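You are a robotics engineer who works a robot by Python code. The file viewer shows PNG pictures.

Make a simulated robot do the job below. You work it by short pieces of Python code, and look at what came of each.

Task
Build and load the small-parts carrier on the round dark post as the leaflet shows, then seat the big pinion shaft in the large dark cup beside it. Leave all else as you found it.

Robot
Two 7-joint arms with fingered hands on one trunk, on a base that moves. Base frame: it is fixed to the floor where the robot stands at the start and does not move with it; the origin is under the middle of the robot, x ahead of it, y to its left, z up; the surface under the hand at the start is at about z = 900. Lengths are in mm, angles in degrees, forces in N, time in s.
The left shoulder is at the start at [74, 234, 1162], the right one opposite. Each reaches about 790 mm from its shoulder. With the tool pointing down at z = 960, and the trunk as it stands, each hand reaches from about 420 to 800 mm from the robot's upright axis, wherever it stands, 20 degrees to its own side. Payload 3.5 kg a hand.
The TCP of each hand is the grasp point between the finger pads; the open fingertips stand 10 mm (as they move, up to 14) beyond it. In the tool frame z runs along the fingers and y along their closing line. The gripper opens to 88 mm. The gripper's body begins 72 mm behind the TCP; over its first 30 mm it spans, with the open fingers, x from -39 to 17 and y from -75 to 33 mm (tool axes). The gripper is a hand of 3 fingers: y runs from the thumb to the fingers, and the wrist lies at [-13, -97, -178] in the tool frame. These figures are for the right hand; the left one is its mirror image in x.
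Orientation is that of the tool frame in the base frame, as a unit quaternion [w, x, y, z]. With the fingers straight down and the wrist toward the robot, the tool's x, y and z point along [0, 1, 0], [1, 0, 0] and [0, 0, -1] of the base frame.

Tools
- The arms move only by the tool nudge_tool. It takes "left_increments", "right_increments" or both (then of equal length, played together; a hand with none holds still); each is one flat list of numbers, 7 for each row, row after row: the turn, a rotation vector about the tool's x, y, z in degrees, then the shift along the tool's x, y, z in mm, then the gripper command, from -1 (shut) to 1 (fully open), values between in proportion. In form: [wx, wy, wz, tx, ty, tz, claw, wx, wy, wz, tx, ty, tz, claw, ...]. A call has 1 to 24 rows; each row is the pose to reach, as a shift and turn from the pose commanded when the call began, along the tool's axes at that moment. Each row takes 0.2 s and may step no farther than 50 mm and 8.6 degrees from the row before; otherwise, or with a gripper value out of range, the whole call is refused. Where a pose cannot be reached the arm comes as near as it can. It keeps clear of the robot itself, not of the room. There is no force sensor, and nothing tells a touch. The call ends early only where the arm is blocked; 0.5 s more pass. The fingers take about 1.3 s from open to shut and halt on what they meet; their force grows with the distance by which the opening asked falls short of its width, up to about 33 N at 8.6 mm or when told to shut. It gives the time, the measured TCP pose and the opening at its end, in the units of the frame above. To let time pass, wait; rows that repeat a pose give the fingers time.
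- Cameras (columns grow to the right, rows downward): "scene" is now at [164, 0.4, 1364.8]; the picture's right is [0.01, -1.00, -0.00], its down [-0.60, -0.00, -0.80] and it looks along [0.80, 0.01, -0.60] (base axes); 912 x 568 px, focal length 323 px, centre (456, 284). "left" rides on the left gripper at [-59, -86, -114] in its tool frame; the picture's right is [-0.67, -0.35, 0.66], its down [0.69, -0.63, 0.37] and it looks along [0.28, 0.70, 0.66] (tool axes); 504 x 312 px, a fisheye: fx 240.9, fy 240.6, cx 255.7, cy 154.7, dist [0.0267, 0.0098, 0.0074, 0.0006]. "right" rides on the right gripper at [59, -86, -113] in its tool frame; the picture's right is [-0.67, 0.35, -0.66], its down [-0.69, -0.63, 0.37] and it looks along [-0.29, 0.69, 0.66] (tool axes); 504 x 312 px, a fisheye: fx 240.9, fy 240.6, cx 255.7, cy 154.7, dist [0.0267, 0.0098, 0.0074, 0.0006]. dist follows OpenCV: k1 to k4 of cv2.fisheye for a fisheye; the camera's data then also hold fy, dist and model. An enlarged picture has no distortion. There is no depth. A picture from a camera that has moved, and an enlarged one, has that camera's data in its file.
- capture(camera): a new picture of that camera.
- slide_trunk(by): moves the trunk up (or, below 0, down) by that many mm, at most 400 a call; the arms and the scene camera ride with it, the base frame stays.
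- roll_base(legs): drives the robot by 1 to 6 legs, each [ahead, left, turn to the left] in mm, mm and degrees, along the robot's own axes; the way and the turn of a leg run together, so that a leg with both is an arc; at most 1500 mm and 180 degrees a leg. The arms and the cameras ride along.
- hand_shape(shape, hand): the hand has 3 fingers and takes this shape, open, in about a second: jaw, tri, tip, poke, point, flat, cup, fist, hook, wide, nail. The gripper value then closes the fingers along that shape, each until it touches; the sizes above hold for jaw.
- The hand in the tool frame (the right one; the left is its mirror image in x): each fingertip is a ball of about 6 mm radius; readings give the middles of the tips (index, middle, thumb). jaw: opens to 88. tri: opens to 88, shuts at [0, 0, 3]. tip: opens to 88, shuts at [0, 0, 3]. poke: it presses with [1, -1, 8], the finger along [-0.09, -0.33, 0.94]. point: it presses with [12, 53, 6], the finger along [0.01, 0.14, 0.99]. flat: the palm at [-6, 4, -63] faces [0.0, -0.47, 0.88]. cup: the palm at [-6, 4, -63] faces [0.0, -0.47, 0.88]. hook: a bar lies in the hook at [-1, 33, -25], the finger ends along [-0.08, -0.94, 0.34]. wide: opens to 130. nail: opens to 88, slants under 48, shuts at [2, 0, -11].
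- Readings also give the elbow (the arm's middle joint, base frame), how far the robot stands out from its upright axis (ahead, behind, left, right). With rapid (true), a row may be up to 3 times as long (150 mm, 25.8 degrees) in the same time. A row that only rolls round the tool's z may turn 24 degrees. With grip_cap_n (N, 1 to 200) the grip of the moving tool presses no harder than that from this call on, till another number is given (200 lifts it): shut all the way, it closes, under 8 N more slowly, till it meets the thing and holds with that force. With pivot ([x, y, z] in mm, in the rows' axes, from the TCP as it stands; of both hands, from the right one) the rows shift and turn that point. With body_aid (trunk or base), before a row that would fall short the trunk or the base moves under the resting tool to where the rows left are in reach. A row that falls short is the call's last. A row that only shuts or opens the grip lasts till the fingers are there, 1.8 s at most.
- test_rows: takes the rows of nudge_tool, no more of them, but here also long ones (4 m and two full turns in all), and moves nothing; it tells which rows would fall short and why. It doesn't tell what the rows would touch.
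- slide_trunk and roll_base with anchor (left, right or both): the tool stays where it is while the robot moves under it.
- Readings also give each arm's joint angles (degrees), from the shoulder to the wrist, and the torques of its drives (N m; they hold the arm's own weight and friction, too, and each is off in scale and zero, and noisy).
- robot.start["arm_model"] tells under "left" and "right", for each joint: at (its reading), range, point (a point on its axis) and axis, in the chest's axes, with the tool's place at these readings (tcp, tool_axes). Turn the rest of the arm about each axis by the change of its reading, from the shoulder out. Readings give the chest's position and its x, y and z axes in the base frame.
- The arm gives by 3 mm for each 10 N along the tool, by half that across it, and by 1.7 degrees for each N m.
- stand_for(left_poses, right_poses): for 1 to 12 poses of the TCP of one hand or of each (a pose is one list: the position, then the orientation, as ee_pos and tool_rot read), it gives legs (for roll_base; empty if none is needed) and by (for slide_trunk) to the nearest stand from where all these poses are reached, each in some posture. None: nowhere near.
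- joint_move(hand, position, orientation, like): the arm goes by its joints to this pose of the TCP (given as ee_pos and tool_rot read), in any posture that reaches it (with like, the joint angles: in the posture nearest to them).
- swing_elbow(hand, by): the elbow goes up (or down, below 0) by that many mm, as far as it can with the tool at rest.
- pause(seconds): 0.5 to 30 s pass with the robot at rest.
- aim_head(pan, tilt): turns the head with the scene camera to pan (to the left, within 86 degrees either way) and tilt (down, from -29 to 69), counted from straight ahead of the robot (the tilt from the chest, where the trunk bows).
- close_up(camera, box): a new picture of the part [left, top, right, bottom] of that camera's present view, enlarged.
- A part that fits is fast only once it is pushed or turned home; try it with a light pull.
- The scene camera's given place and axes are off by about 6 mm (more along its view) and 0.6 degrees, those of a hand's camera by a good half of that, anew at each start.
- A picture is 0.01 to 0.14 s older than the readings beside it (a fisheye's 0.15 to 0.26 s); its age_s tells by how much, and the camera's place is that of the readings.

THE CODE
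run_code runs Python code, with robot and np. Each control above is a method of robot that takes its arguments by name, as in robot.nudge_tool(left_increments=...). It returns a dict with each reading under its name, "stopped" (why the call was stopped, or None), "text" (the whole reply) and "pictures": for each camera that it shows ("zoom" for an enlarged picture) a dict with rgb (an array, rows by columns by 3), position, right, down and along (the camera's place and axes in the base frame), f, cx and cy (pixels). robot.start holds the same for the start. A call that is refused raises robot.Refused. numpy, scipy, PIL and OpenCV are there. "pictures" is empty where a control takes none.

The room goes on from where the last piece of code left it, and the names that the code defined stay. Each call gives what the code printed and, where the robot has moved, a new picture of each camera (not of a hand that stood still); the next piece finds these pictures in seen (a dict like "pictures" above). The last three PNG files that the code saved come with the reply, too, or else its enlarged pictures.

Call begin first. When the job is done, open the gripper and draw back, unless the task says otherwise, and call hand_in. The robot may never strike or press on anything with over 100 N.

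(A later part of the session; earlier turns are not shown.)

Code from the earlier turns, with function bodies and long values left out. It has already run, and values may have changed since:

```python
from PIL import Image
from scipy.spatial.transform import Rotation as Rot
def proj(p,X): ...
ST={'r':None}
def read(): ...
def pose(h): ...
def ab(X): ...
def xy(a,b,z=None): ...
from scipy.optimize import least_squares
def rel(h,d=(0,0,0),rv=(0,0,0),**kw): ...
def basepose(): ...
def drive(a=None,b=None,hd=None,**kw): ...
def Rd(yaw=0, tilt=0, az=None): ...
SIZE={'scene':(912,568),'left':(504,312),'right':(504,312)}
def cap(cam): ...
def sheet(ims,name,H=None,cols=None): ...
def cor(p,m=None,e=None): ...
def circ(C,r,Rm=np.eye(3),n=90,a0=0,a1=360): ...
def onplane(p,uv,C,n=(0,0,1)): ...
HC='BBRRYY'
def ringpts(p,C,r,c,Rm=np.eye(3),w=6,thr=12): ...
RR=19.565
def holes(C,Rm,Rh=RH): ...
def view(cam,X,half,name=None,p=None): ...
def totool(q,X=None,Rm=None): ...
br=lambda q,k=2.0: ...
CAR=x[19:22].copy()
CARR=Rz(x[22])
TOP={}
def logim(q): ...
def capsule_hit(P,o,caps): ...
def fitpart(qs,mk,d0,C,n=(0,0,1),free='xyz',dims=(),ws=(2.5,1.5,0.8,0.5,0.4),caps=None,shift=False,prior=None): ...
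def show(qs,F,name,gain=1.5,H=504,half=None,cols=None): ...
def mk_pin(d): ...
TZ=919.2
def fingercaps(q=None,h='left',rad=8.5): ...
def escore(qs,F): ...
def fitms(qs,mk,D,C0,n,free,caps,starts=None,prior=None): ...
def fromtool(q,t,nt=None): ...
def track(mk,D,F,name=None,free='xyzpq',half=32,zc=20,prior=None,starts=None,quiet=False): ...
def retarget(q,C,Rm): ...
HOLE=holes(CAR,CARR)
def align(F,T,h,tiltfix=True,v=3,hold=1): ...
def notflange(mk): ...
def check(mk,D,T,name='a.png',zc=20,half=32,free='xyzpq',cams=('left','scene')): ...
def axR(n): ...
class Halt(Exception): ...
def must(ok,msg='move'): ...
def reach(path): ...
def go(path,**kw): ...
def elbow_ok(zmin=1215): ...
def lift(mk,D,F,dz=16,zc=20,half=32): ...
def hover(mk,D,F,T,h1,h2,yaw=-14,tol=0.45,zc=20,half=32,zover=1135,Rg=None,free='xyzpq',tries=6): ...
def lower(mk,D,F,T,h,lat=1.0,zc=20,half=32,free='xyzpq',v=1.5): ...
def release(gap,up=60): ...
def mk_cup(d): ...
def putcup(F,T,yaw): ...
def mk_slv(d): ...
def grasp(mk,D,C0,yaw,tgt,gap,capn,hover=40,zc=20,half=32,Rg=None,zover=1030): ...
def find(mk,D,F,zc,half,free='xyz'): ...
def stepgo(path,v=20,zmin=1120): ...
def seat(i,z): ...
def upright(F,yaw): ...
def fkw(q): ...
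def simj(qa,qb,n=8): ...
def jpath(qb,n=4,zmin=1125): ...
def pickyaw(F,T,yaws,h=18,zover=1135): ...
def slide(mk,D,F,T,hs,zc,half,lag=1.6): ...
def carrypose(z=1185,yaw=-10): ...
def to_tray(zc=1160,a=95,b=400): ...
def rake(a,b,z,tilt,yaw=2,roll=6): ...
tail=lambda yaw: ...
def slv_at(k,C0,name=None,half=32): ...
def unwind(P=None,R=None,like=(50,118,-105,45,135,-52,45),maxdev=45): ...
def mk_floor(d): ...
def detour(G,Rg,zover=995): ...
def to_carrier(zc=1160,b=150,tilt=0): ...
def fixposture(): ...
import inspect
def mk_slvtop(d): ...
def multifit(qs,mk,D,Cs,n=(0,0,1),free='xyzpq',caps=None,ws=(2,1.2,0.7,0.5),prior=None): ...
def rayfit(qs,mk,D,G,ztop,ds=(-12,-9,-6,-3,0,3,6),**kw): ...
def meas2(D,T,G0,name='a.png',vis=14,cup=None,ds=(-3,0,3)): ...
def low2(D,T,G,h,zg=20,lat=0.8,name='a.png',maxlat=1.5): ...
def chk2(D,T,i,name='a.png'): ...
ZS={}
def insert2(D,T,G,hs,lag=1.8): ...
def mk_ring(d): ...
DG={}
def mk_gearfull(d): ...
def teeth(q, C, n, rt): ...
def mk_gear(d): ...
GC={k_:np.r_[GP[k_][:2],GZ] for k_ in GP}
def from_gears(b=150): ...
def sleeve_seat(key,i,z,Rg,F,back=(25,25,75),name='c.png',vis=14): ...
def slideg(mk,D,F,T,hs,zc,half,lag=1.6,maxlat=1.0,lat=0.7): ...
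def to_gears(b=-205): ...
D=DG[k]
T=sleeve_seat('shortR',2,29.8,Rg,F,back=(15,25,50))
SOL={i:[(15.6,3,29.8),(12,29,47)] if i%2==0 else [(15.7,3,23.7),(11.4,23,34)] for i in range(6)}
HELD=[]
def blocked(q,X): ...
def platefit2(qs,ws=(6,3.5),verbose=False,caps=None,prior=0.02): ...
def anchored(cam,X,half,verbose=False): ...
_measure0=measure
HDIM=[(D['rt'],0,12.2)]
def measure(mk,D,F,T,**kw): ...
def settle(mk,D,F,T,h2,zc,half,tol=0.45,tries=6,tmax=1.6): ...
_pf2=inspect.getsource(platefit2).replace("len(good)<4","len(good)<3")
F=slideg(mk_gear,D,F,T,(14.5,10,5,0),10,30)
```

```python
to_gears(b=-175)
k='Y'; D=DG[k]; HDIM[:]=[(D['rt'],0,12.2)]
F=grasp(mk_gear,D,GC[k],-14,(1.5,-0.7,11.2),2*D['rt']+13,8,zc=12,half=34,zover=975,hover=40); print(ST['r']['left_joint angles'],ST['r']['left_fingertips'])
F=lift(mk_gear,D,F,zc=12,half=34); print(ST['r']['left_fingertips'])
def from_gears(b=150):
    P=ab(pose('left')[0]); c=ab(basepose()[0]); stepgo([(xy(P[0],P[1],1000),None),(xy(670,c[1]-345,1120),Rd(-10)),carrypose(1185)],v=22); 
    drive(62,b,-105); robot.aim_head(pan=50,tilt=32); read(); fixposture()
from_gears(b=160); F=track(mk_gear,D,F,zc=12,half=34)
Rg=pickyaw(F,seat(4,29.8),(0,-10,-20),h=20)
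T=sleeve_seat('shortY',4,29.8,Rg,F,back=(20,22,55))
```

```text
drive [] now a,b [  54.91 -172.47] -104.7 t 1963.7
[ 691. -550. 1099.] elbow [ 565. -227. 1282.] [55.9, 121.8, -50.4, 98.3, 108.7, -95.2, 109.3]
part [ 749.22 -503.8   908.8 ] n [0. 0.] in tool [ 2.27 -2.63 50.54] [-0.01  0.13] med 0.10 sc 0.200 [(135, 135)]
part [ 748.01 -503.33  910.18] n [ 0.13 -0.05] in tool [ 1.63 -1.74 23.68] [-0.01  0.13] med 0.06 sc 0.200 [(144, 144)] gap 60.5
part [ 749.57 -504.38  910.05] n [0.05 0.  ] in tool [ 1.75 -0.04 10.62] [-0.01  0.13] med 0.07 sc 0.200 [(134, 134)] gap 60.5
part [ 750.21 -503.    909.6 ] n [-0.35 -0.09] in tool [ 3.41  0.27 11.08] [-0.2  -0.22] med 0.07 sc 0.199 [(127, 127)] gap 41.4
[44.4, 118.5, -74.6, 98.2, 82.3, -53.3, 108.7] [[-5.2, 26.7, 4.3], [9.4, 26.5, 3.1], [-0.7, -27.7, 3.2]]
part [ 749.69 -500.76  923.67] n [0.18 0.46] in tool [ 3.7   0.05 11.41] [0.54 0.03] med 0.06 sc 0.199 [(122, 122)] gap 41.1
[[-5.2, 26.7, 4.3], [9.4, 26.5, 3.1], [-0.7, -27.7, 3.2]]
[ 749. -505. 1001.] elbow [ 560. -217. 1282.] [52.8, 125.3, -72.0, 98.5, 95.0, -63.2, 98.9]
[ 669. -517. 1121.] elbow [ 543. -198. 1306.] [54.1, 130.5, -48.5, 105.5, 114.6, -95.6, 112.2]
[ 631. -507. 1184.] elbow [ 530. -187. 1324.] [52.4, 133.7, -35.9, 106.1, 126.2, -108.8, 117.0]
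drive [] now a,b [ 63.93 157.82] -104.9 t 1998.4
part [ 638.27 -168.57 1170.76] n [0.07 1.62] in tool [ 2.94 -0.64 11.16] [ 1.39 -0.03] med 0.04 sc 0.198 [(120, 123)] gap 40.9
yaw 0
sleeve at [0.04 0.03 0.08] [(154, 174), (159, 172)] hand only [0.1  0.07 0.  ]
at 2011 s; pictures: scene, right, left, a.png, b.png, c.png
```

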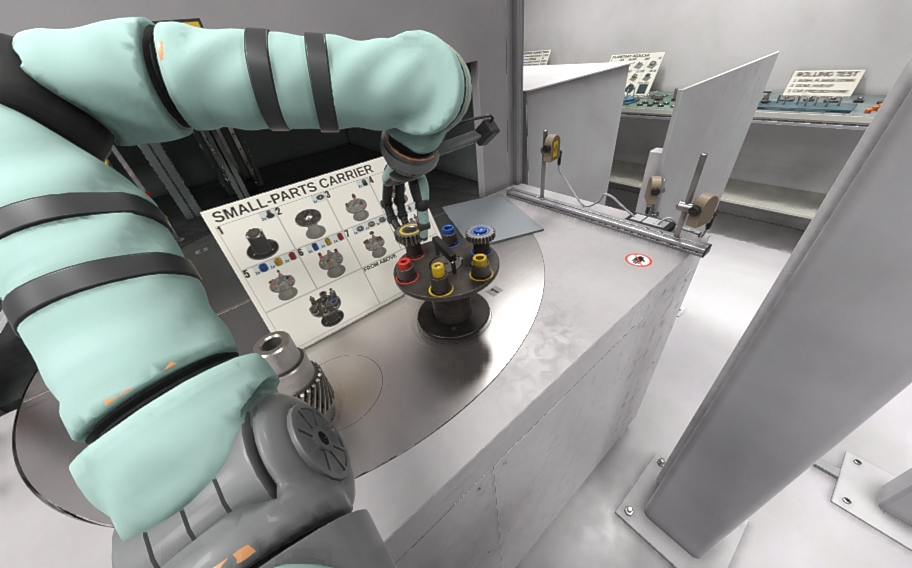

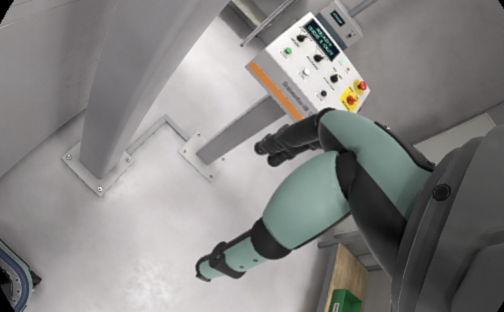

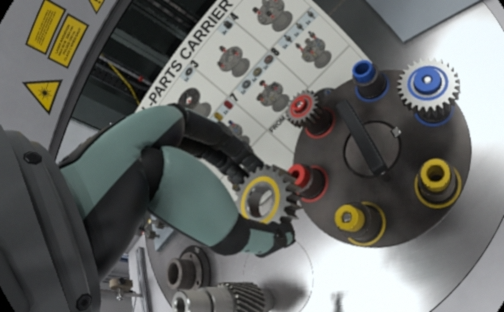

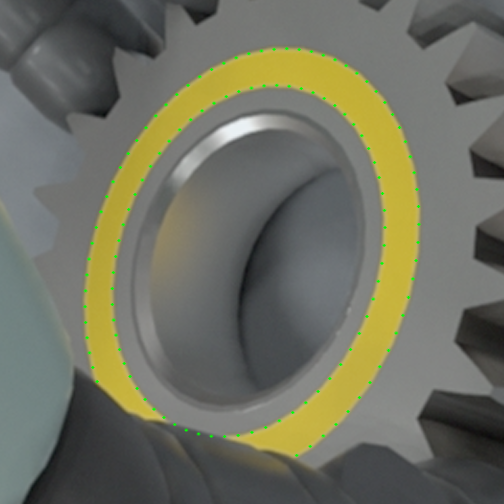

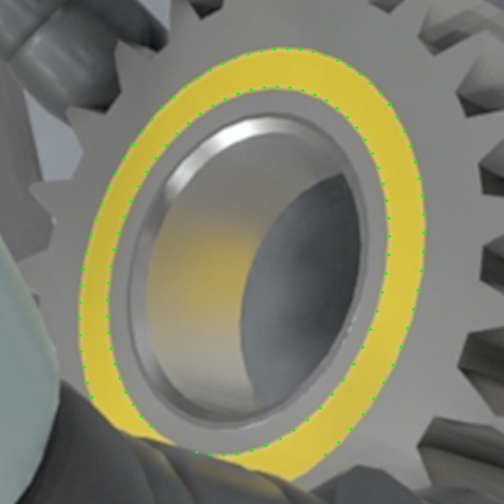

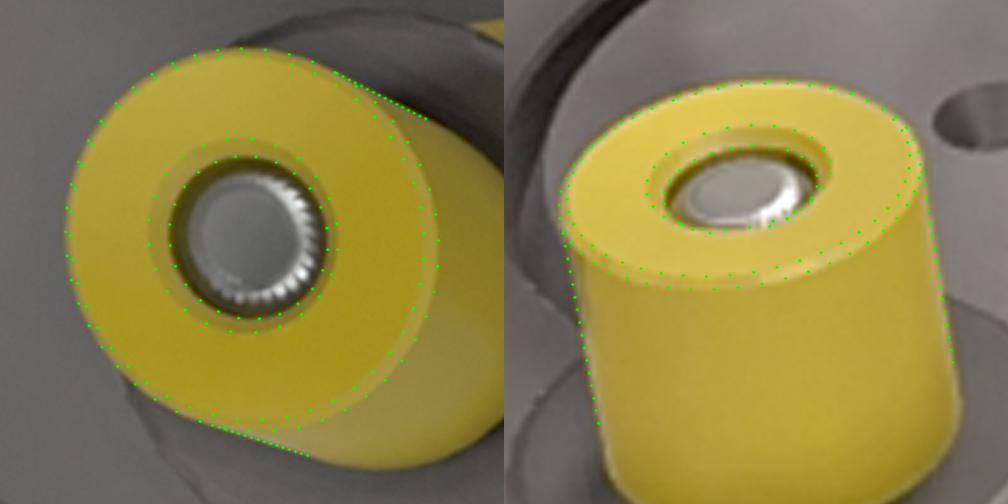

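```python
F=track(mk_gear,D,F,zc=12,half=34); Rg=upright(F,-4)
F=hover(mk_gear,D,F,T,28,19.8,Rg=Rg,zc=10,half=32,tol=0.45,zover=1110); print(ST['r']['left_joint angles'])
F=slideg(mk_gear,D,F,T,(14.5,10,5,0),10,32)
must((F['C']-T)[2]<1.5,'not down')
SOL[4].append((25.5,29.8,42.2))
release(2*D['rt']+11,45); G=check(mk_gear,D,T,'b.png',zc=10,half=32)
sheet([br(view('scene',CAR+[0,0,20],85),1.3)],'c.png')
```

```text
part [ 518.75 -172.89 1135.78] n [-0.02  0.41] in tool [ 2.92 -0.57 11.33] [ 1.91 -0.04] med 0.04 sc 0.198 [(121, 124)] gap 40.9
 hand only: off [ 2.03 -0.46 25.86] n [0.08 1.25] [(124, 127)]
 off [ 2.45 -0.24 25.5 ] n [-0.25  1.13] in tool [ 2.5  -0.04 11.47] [ 2.81 -0.4 ] med 0.07 [(124, 127), (73, 112)] gap 41.0
 hand only: off [ 0.66  0.18 20.86] n [ 1.02 -1.27] [(127, 128)]
 off [ 1.17  0.45 20.27] n [ 0.56 -1.21] in tool [ 2.93  0.23 11.76] [1.63 0.09] med 0.08 [(126, 128), (70, 114)] gap 41.1
 hand only: off [-0.84 -0.05 19.91] n [0.26 0.07] [(125, 126)]
 off [-1.11 -0.21 20.12] n [0.41 0.19] in tool [ 3.08 -0.77 10.87] [1.92 0.62] med 0.07 [(123, 125), (88, 109)] gap 41.2
 hand only: off [-0.49  0.13 19.78] n [0.49 1.89] [(122, 122)]
 off [-0.52  0.12 19.75] n [0.49 1.95] in tool [ 2.77 -0.64 11.38] [3.71 0.6 ] med 0.07 [(122, 122), (77, 111)] gap 41.2
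 hand only: off [-0.15 -0.88 19.27] n [-0.07  1.63] [(122, 126)]
 off [ 0.02 -0.76 19.02] n [-0.18  1.54] in tool [ 2.48 -0.47 11.8 ] [ 3.29 -0.07] med 0.07 [(122, 126), (101, 113)] gap 40.4
 hand only: off [ 0.24 -0.44 19.38] n [-0.12  1.71] [(120, 126)]
 off [ 0.41 -0.34 19.29] n [-0.24  1.55] in tool [ 2.27 -0.61 11.58] [ 3.25 -0.14] med 0.08 [(121, 126), (71, 111)] gap 40.4
 hand only: off [ 0.88  0.01 20.38] n [0.42 2.13] [(126, 127)]
 off [ 0.38 -0.11 20.88] n [0.92 1.59] in tool [ 2.21 -1.04 10.82] [3.37 1.02] med 0.10 [(127, 127), (49, 110)] gap 40.5
[11.6, 131.6, 2.8, 122.9, 133.8, -113.3, 157.0]
 hand only: off [-0.39  1.24 14.2 ] n [ 0.38 -1.4 ] [(128, 129)]
 off [-0.73  1.21 14.41] n [ 1.07 -1.85] in tool [ 2.81 -0.81 10.98] [0.03 1.36] med 0.09 [(128, 129), (53, 109)] gap 40.6
Traceback (most recent call last):
  File "code159", line 4, in <module>
    F=slideg(mk_gear,D,F,T,(14.5,10,5,0),10,32)
  File "code151", line 7, in slideg
    must(F['inl'][0][0]>0.55*F['inl'][0][1] and F['inl'][1][0]>0.5*F['inl'][1][1],'poor fit')
    ~~~~^^^^^^^^^^^^^^^^^^^^^^^^^^^^^^^^^^^^^^^^^^^^^^^^^^^^^^^^^^^^^^^^^^^^^^^^^^^^^^^^^^^^^
  File "code72", line 7, in must
    if not ok: raise Halt(msg)
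               ^^^^^^^^^^^^^^^
Halt: poor fit
at 2086 s; pictures: scene, left, a.png
```

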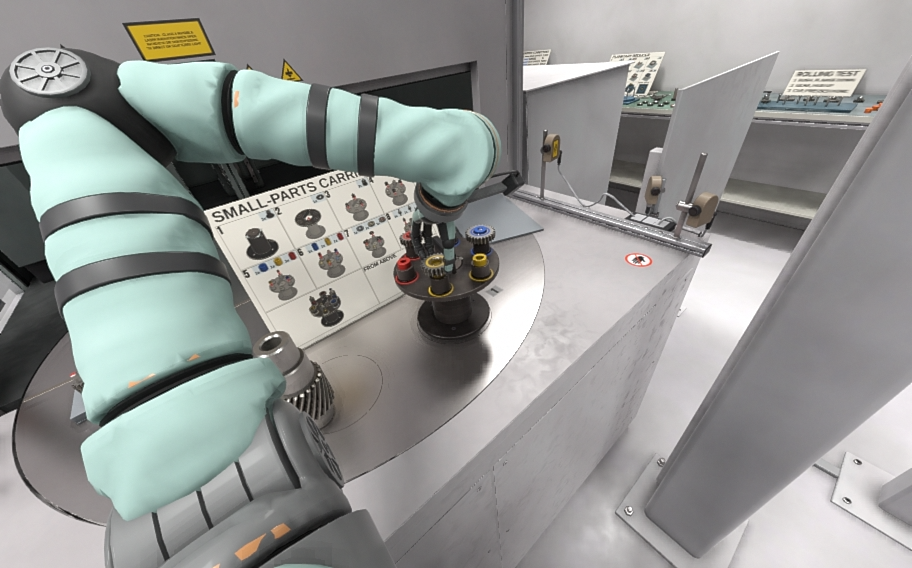

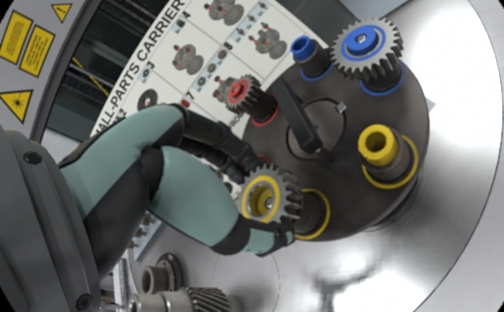

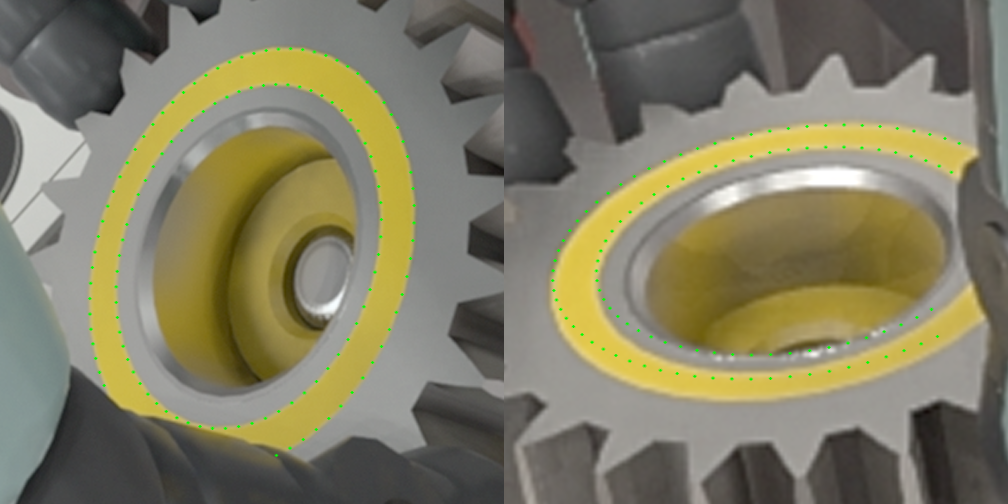

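```python
def measure(mk,D,F,T,name='a.png',zc=20,half=32,free='xyzpq',scene=True,starts=None,verbose=False):
    P,R=pose('left'); HELD[:]=[(P+R@F['t'],)+tuple(d) for d in HDIM]; X=P+R@(F['t']+F['nt']*zc)
    ql=anchored('left',X,half,verbose); C0,n=fromtool(ql,F['t'],F['nt']); caps=fingercaps(ql)
    F1=fitms([ql],mk,D,C0,n,free,caps,starts); qs=[ql,anchored('scene',X,half,verbose)]; HELD[:]=[]
    zt=zc; u=F1['C']+F1['n']*zt-ql['position']; u/=np.linalg.norm(u); out=[]
    for d in (0,1.2,-1.2):
        G=fitpart(qs,mk,D,F1['C']+u*d,F1['n'],free=free,ws=(1.3,0.9,0.6,0.5),caps=caps); out.append(G)
        if G['inl'][1][0]>0.85*G['inl'][1][1] and G['inl'][0][0]>0.85*G['inl'][0][1]: break
    G=max(out,key=lambda G:sum(i[0] for i in G['inl']))
    G['q']=ql; G['qs']=qs; G['t'],Rw=totool(ql,G['C']); G['nt']=Rw@G['n']
    print(' off',ab(G['C']-T),'n',np.degrees(ab(G['n'])[:2]),'hand-only diff',ab(F1['C']-G['C']).round(1),'in tool',G['t'],np.degrees(G['nt'][:2]),'med %.2f'%G['med'],G['inl'],'gap',ST['r']['left_finger_gap'])
    if name: show(qs,G,name)
    return G
F=measure(mk_gear,D,F,T,zc=10,half=32,verbose=True)
```

```text
plate [(0, 49), (1, 40), (2, 54), (4, 51), (5, 57)] [-1.29  0.17  0.3 ] [-0.02 -0.08 -0.3 ] e 0.042
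  plate [(0, 44), (2, 23), (3, 62), (4, 62), (5, 62)] [-0.6   0.34  0.46] [-0.01 -0.02 -0.27] e 0.045
 off [ 0.06  0.81 13.46] n [-0.06  1.31] hand-only diff [-0.2 -0.1  0.3] in tool [ 2.45  0.01 11.91] [3.1  0.04] med 0.04 [(126, 128), (110, 113)] gap 40.6
at 2093 s; pictures: a.png
```

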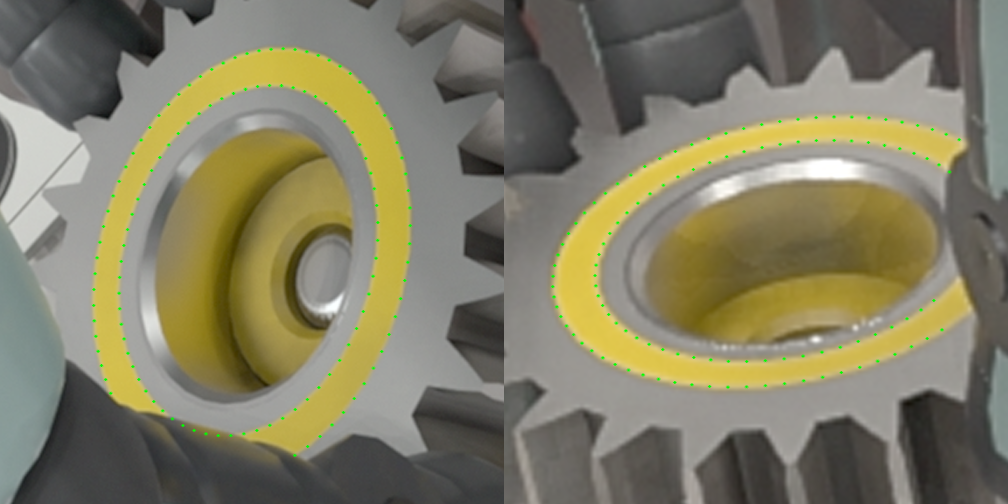

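```python
F=slideg(mk_gear,D,F,T,(9,4.5,0),10,32)
must((F['C']-T)[2]<1.5,'not down')
SOL[4].append((25.5,29.8,42.2))
release(2*D['rt']+11,45); G=check(mk_gear,D,T,'b.png',zc=10,half=32)
sheet([br(view('scene',CAR+[0,0,20],85),1.3)],'c.png')
```

```text
off [ 0.47 -0.1   9.41] n [-0.06  0.89] hand-only diff [-0. -0.  0.] in tool [ 2.55 -0.16 11.76] [2.66 0.15] med 0.05 [(123, 127), (114, 114)] gap 40.5
 off [-0.83  0.05  4.57] n [-0.11  1.16] hand-only diff [-0.3 -0.1  0.3] in tool [ 2.66  0.04 11.91] [2.86 0.02] med 0.07 [(126, 128), (109, 115)] gap 40.6
 off [-0.48  0.34  0.28] n [0.05 0.72] hand-only diff [-0.3 -0.2  0.3] in tool [ 2.76 -0.03 12.04] [2.52 0.19] med 0.05 [(111, 127), (94, 115)] gap 40.3
 seat: off [-0.38  0.22  0.  ] n [ 0.06 -0.14] med 0.05 [(137, 142), (123, 144)]
at 2134 s; pictures: scene, left, a.png, b.png, c.png
```

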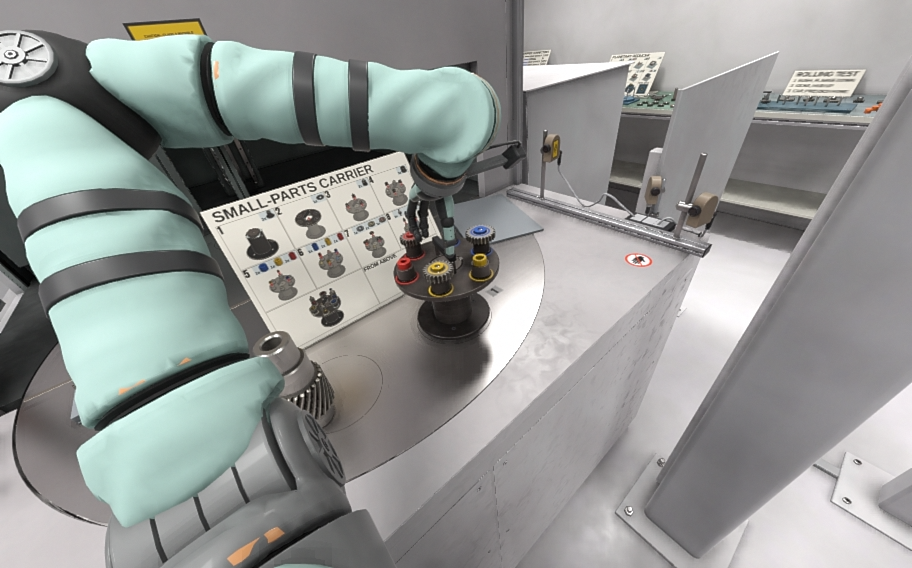

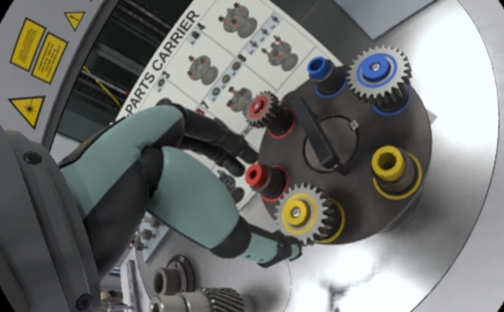

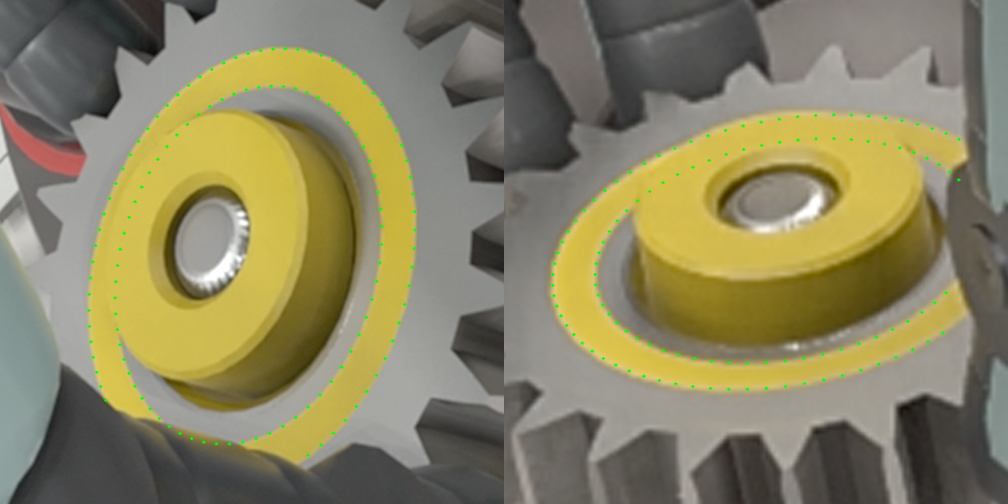

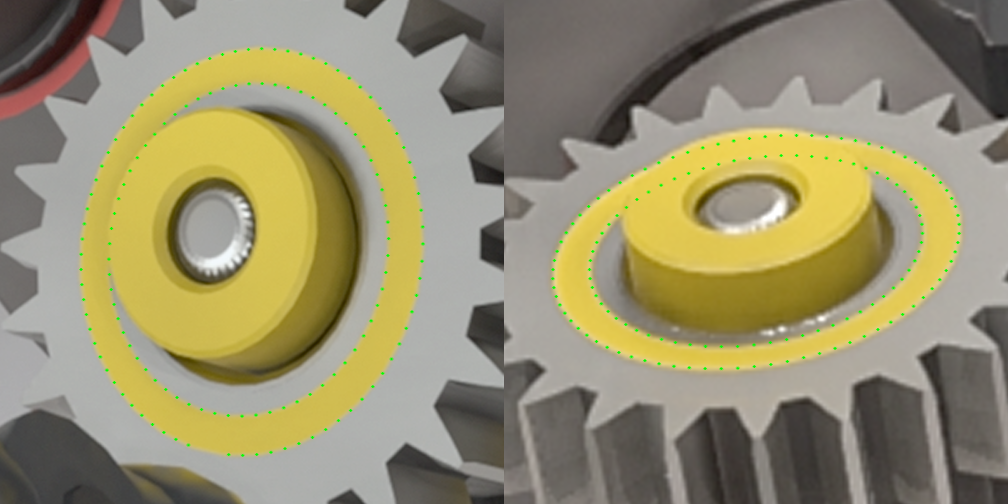

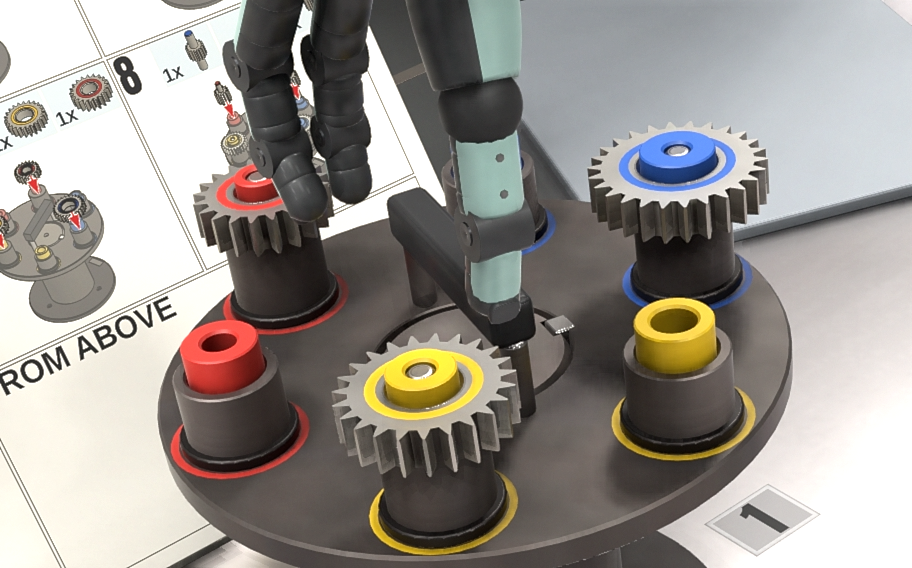

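```python
print(TOP)
to_tray(zc=1185,a=80,b=420); robot.aim_head(pan=65,tilt=28); read()
PP={'B':xy(860.1,221.7,985.6),'Y':xy(858.1,283.8,981.3),'R':xy(856.5,346.1,974.2)}
ZP={k_:[] for k_ in PP}
go((xy(895,250,1030),Rd(-5)),v=20,hold=1); read()
for k_ in PP: ZP[k_]+=[cor(view('left',PP[k_]-[0,0,30],48)),cor(view('scene',PP[k_]-[0,0,30],48))]
go((xy(900,330,1030),Rd(-5)),v=20,hold=1); read()
for k_ in PP: ZP[k_]+=[cor(view('left',PP[k_]-[0,0,30],48))]
sheet([br(ZP[k_][j],1.3) for j in (0,2) for k_ in PP],'a.png',cols=3); sheet([br(ZP['Y'][1],1.2)],'b.png')
```

```text
{'pin3': array([1000.18,  -35.08,  965.08]), 'pin2': array([1016.18,   25.35,  963.13]), 'pin1': array([1029.34,   85.85,  963.75]), 'cup3': array([943.52, -21.66, 942.16]), 'cup2': array([958.49,  38.46, 942.14]), 'cup1': array([970.88,  98.73, 944.81]), 'pinionB': array([888.2 ,  -8.52, 985.61]), 'pinionY': array([902.31,  52.06, 981.29]), 'pinionR': array([916.89, 112.61, 974.22]), 'shortB': array([1119.58,  -62.97,  935.99]), 'shortR': array([1046.66,  -57.63,  935.38]), 'shortY': array([1055.98,    8.  ,  934.62]), 'longR': array([1140.86,   -5.1 ,  944.96]), 'longB': array([1121.32,   48.61,  946.62]), 'longY': array([1076.35,   61.77,  943.95]), 'trayBR': array([1138.61, -104.5 ,  918.45])}
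drive [] now a,b [ 79.24 421.37] -104.9 t 2141.7
[76.8, 135.3, -95.7, 80.3, 106.2, -61.0, 67.6] [ 571.82  447.65 1269.6 ]
at 2162 s; pictures: scene, right, left, a.png, b.png
```

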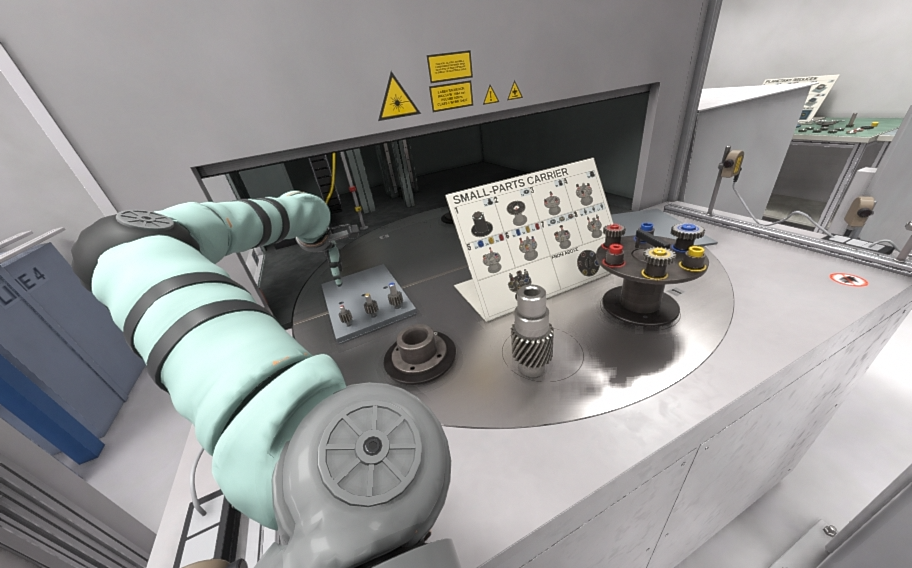

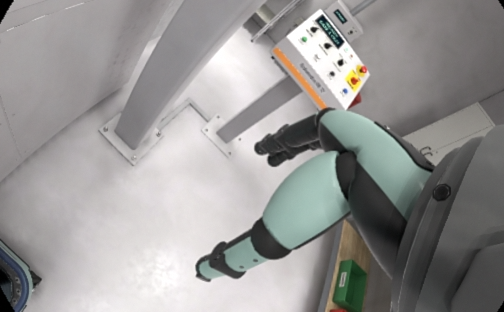

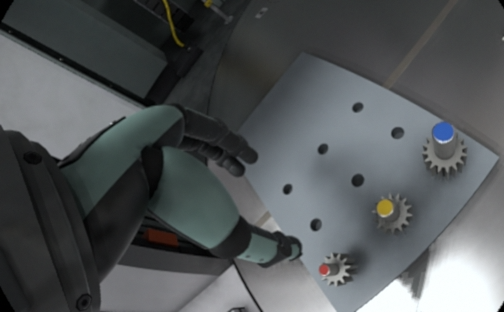

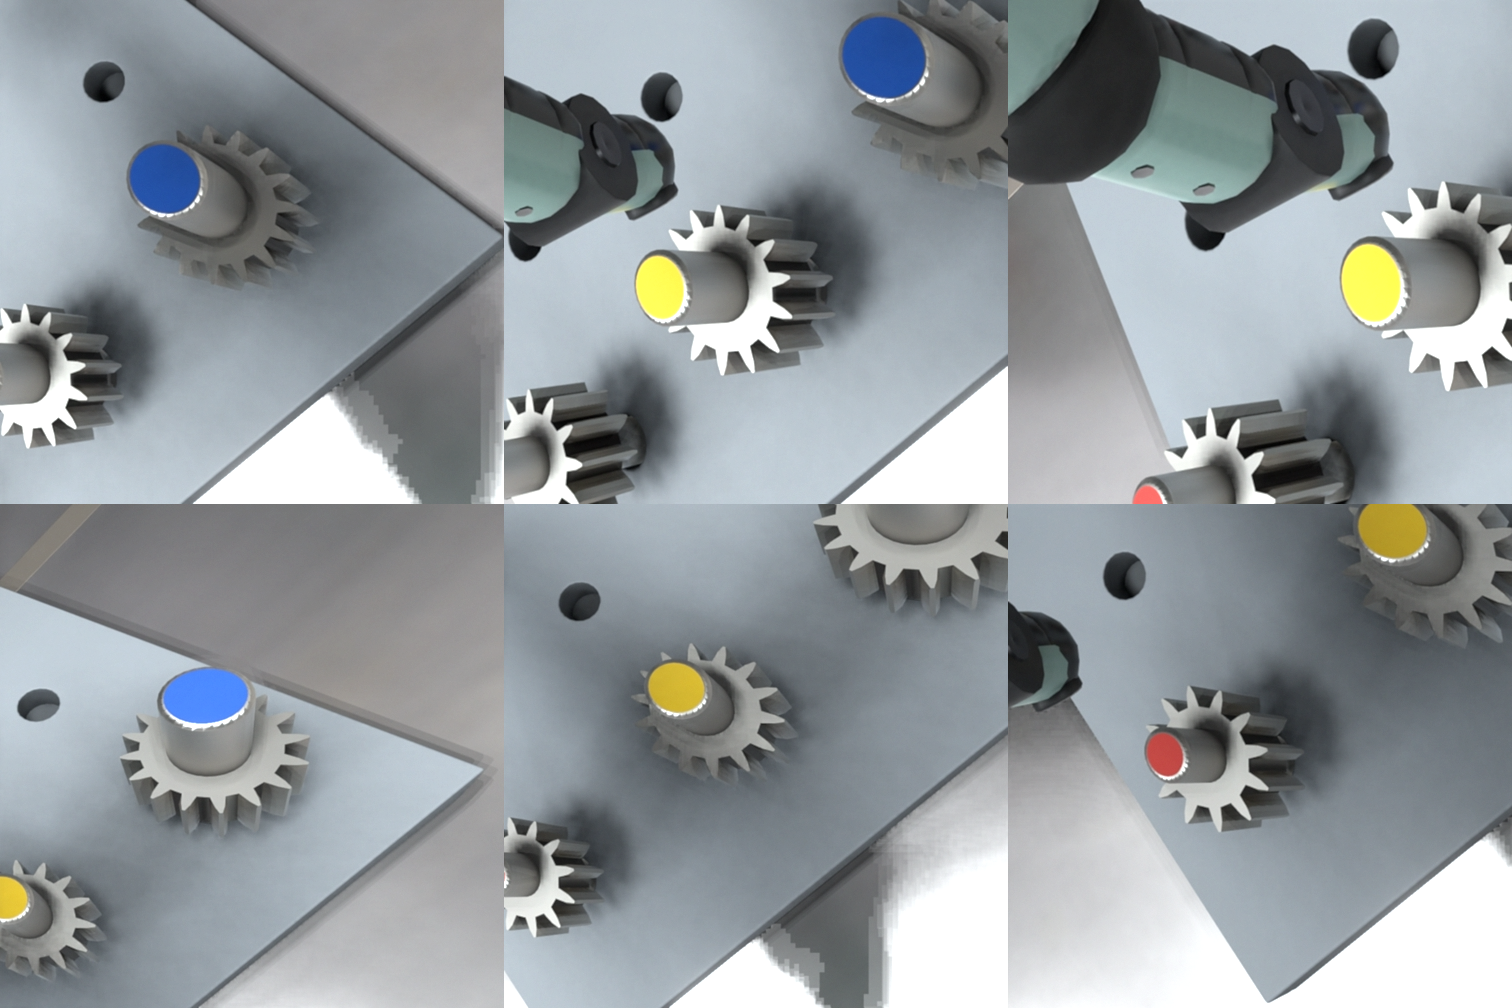

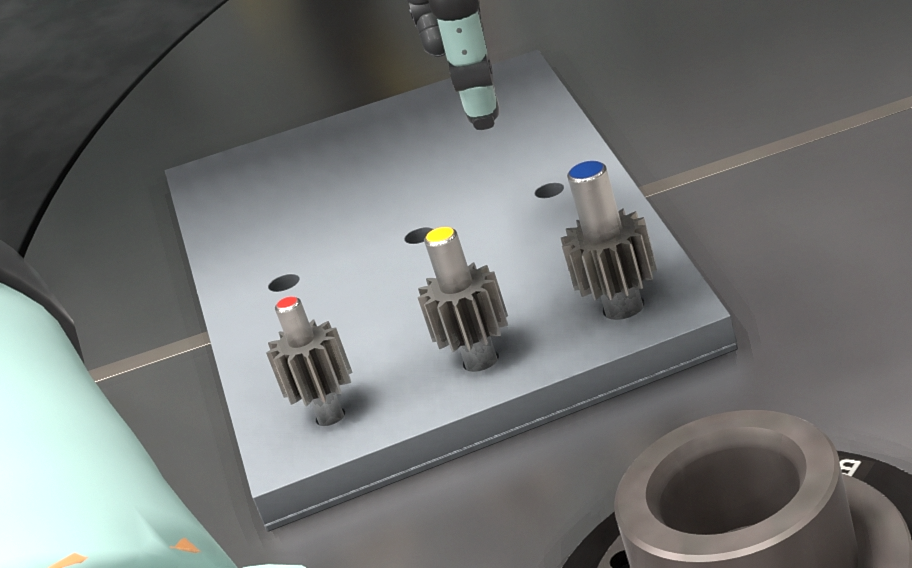

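```python
def mk_ptop(d):
    return dict(solid=[(0,d['rs'],-d['Lu'],-d['c']),(0,d['rs']-d['c'],-d['Lu'],0.05)],circ=[(d['rc'],0),(d['rs'],-d['c']),(d['rs'],-d['Lu'])],sil=[(d['rs'],-d['Lu']+1,-d['c']-0.5)])
def mk_cap(d): return dict(solid=[],circ=[(d['rc'],0)],sil=[])
DPI={}; PG={}
for k_,rs,Lu,sel in (('B',7.8,26,[0,1,2]),('Y',6.3,22,[0,1,2]),('R',4.8,16,[1,2])):
    qs=[ZP[k_][j] for j in sel]+[ZS['pin_l1']['BYR'.index(k_)]]
    G=fitpart(qs,mk_cap,dict(rc=rs-1),PP[k_],free='xyz',dims=['rc'],shift=True,ws=(3,2,1.2,0.7,0.5)); print(k_,ab(G['C']),G['d'],G['inl'],G['sh'].round(1).tolist())
    best=None
    for L in (Lu-4,Lu-2,Lu,Lu+2):
        H=fitpart(qs,mk_ptop,dict(rc=G['d']['rc'],rs=rs,c=0.9,Lu=L),G['C'],free='xyzpq',dims=['rc','rs','Lu'],shift=True,ws=(2,1.2,0.8,0.5,0.4)); H['sc']=sum(i[0] for i in H['inl'])
        if best is None or H['sc']>best['sc']: best=H
    H=best; print('  ',ab(H['C']),np.degrees(ab(H['n'])[:2]),{a:round(float(b),2) for a,b in H['d'].items()},H['inl'],H['sh'].round(1).tolist())
    PG[k_]=(H,qs); show(qs,H,{'Y':'a.png','R':'b.png','B':'c.png'}[k_],H=400,half=110)
```

```text
B [867.95 220.37 967.67] {'rc': np.float64(7.80336684403801)} [(34, 34), (26, 34), (32, 34), (25, 34)] [[1.0, 2.4, -3.1], [-0.0, 0.1, 14.8], [-2.7, -5.5, 0.5], [-0.1, -0.2, -0.3]]
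   [867.64 220.63 967.82] [7.1  0.49] {'rc': 7.89, 'rs': 8.3, 'c': 0.9, 'Lu': 25.13} [(97, 132), (37, 123), (33, 131), (89, 132)] [[-0.3, 1.1, 2.4], [-0.1, -0.0, -0.2], [0.2, 0.1, 4.1], [0.2, -0.7, -0.1]]
Y [858.3  283.08 981.85] {'rc': np.float64(5.254102365291245)} [(24, 26), (18, 26), (26, 26), (26, 26)] [[-0.0, -1.4, 0.1], [0.2, 0.5, -0.0], [0.2, 0.4, 0.1], [-0.4, -0.4, -0.2]]
   [858.61 283.1  981.4 ] [0.98 0.5 ] {'rc': 5.33, 'rs': 6.41, 'c': 0.9, 'Lu': 22.78} [(95, 106), (73, 102), (79, 106), (97, 107)] [[-0.2, -1.2, 0.0], [0.2, 0.4, 0.2], [0.7, 0.2, -2.7], [-0.6, -0.2, -0.1]]
R [856.33 344.86 975.94] {'rc': np.float64(3.7625561495872293)} [(21, 24), (22, 24), (21, 24)] [[0.1, 0.3, -0.2], [0.2, 0.1, 0.4], [-0.2, -0.4, -0.1]]
   [856.47 345.26 975.4 ] [0.38 0.29] {'rc': 3.71, 'rs': 4.92, 'c': 0.9, 'Lu': 17.94} [(77, 91), (82, 94), (79, 94)] [[0.1, 0.2, 0.1], [0.2, 0.1, 0.0], [-0.3, -0.4, -0.1]]
at 2162 s; pictures: c.png, a.png, b.png
```

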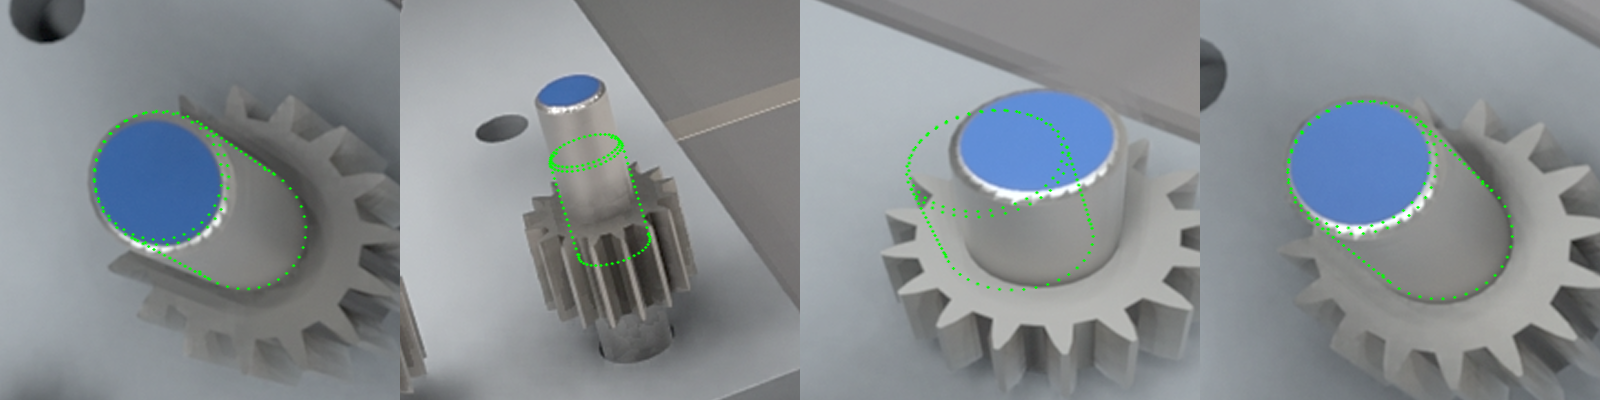

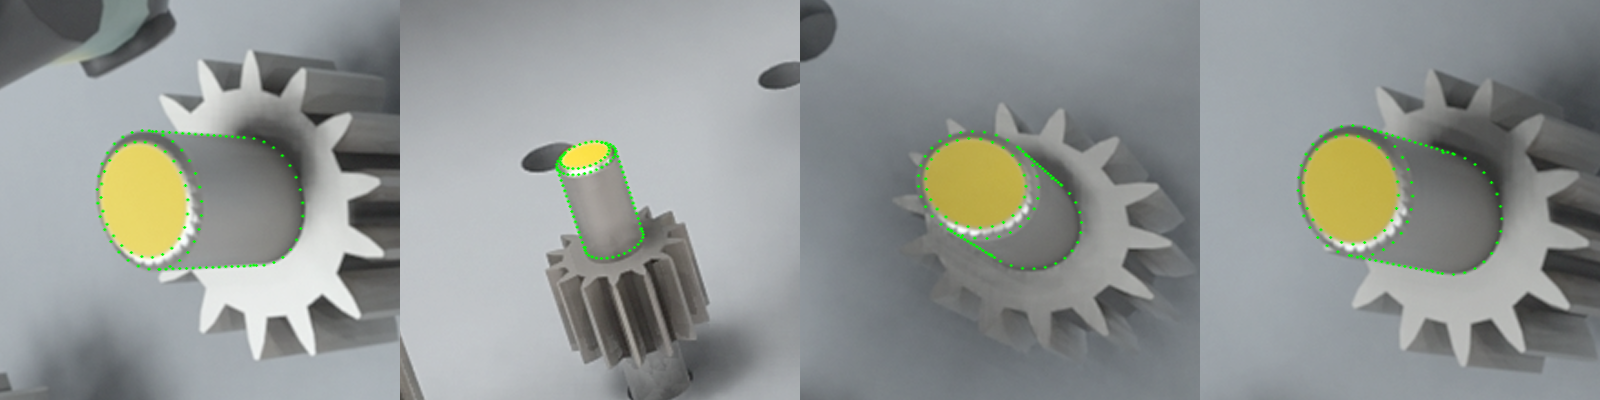

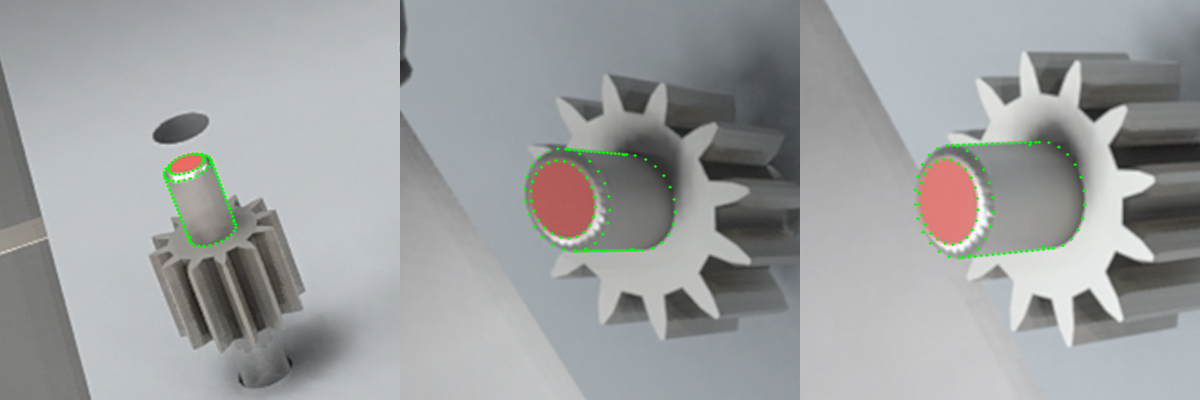

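```python
k_='B'; qs=PG['B'][1]; best=None
for L in (24,26,28):
    G=fitpart(qs,mk_cap,dict(rc=6.8),xy(860.1,221.0,986),free='xyz',shift=False,ws=(1.2,0.8,0.5))
    H=fitpart(qs,mk_ptop,dict(rc=6.8,rs=7.9,c=1.0,Lu=L),G['C'],free='xyzpq',dims=['rc','rs','Lu'],shift=True,ws=(1.5,1.0,0.7,0.5,0.4)); H['sc']=sum(i[0] for i in H['inl'])
    if best is None or H['sc']>best['sc']: best=H
H=best; print('  ',ab(H['C']),np.degrees(ab(H['n'])[:2]),{a:round(float(b),2) for a,b in H['d'].items()},H['inl'],H['sh'].round(1).tolist()); PG['B']=(H,qs)
ims=[]
for k_,rt,Lg,js in (('B',18,24,1),('Y',16,24,1),('R',14,24,0)):
    H,qs=PG[k_]; q=qs[js]; C=H['C']+H['sh'][js]; d=H['d']; Rm=axR(H['n'])
    cs=[circ(C-H['n']*d['Lu'],rt,Rm),circ(C-H['n']*(d['Lu']+Lg),rt,Rm),circ(C-H['n']*(C[2]-TZ),d['rs'],Rm)]
    show([q],dict(uv=[np.vstack([proj(q,c) for c in cs]+[H['uv'][js]])]),'t.png',H=600,half=100); ims.append(np.array(Image.open('t.png')))
sheet(ims,'a.png',cols=3)
```

```text
[859.44 221.31 988.43] [ 0.01 -0.13] {'rc': 6.68, 'rs': 7.89, 'c': 1.0, 'Lu': 29.89} [(110, 126), (95, 120), (110, 127), (107, 126)] [[-0.1, -1.7, 0.8], [-0.0, 0.3, -0.4], [0.7, 0.4, -0.1], [-0.2, -0.4, 0.1]]
at 2162 s; pictures: t.png, a.png
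```

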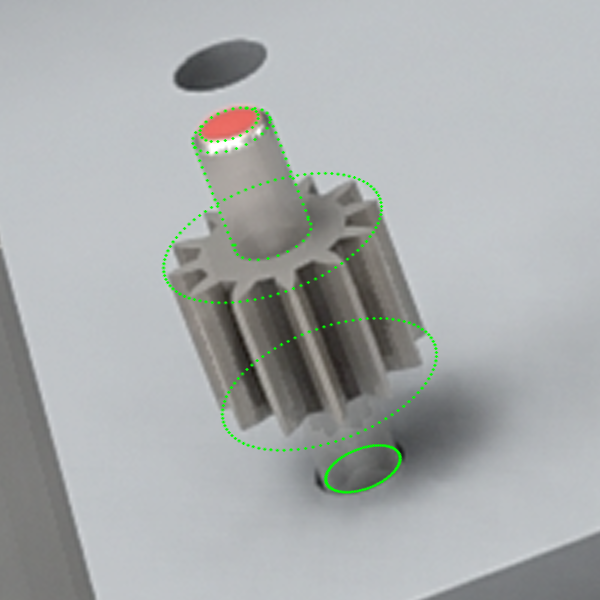

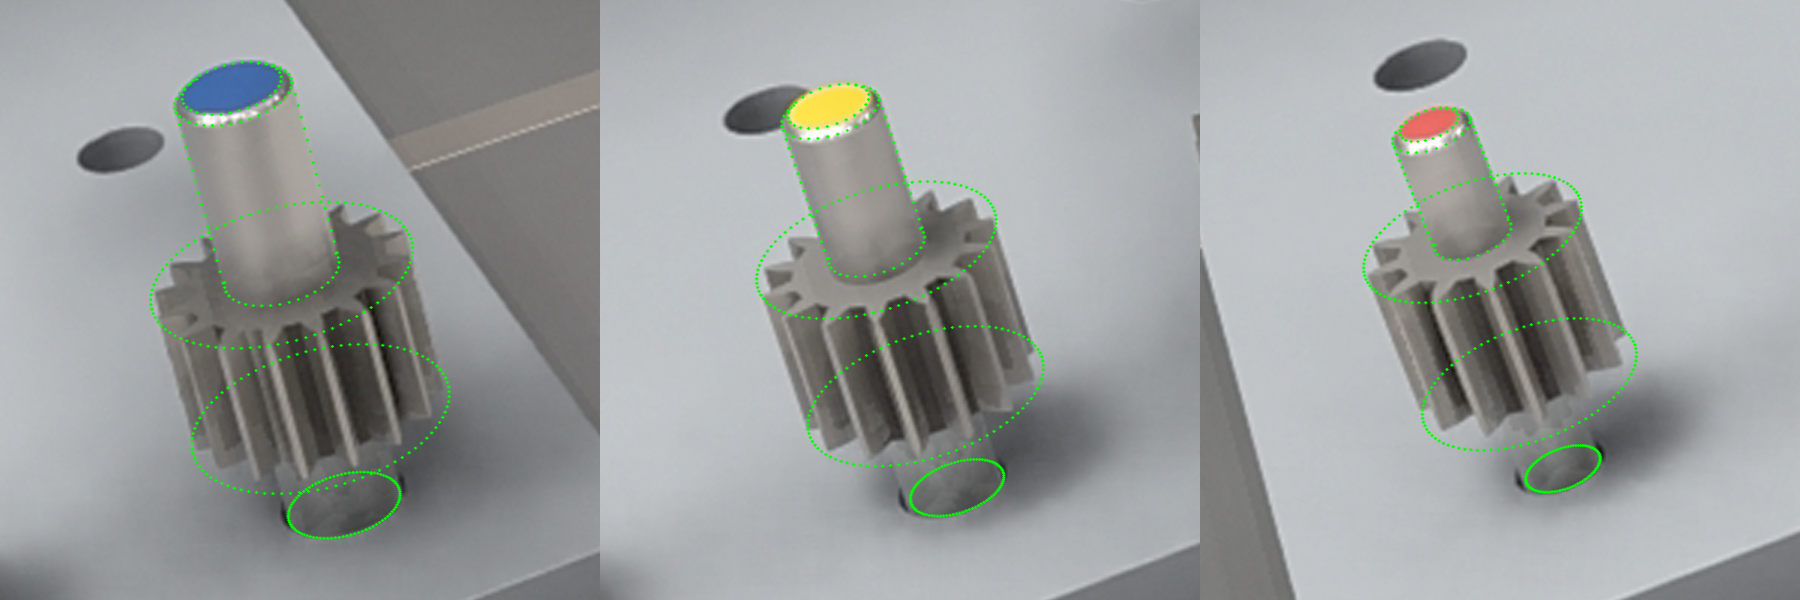

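```python
def mk_pn(d):
    Ll,Lg,rs,c=d['Ll'],d['Lg'],d['rs'],d['c']; H=Ll+Lg+d['Lu']; hid=d.get('hid',0)
    circ_=[(d['rc'],H),(rs,H-c),(rs,Ll+Lg)]; sil=[(rs,Ll+Lg+1,H-c-0.5)]
    if hid<=0: circ_+=[(rs-c*0.5,c*0.4)]
    if hid<Ll-6: sil+=[(rs,max(hid,0)+1.8,Ll-1)]
    return dict(solid=[(0,rs,c,H-c),(0,rs-c,0,H+0.05),(0,d['rt']+0.3,Ll-0.3,Ll+Lg-0.15)],circ=circ_,sil=sil)
DN={'B':dict(rs=7.89,rc=6.7,c=1.0,Lu=29.9,Lg=22.0,Ll=29.0,rt=17.3),'Y':dict(rs=6.4,rc=5.25,c=1.0,Lu=23.8,Lg=22.0,Ll=29.0,rt=15.3),'R':dict(rs=4.9,rc=3.72,c=1.0,Lu=17.9,Lg=22.0,Ll=29.0,rt=13.3)}
PC={k_:np.r_[PG[k_][0]['C'][:2],958.2-51] for k_ in DN}
k='B'; D=dict(DN[k],hid=99)
go((xy(880,240,1040),Rd(-5)),v=20)
F=grasp(mk_pn,D,PC[k],-5,(1.5,-0.7,45),2*D['rt']+14,8,zc=58,half=36,zover=1020,hover=52); print(ST['r']['left_joint angles'],ST['r']['left_fingertips'])
```

```text
part [859.37 220.32 907.2 ] n [0. 0.] in tool [ 2.98 -2.01 96.21] [ 0.07 -0.04] med 0.05 sc 0.180 [(120, 126)]
part [860.11 220.01 907.55] n [ 0.05 -0.03] in tool [ 1.82  0.61 57.6 ] [ 0.07 -0.04] med 0.05 sc 0.149 [(93, 125)] gap 48.2
part [859.31 220.54 906.97] n [0.02 0.08] in tool [ 1.55 -0.76 45.83] [ 0.07 -0.04] med 0.06 sc 0.115 [(73, 121)] gap 48.2
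part [863.7  226.16 904.24] n [-0.89 -2.84] in tool [ 7.73  3.04 48.56] [-2.91 -0.7 ] med 0.11 sc 0.066 [(36, 125)] gap 28.6
[70.0, 129.5, -105.7, 88.0, 92.1, -45.7, 86.3] [[-4.7, 17.7, 2.4], [9.7, 20.3, 2.6], [0.0, -20.6, 1.6]]
at 2183 s; pictures: scene, left, a.png
```

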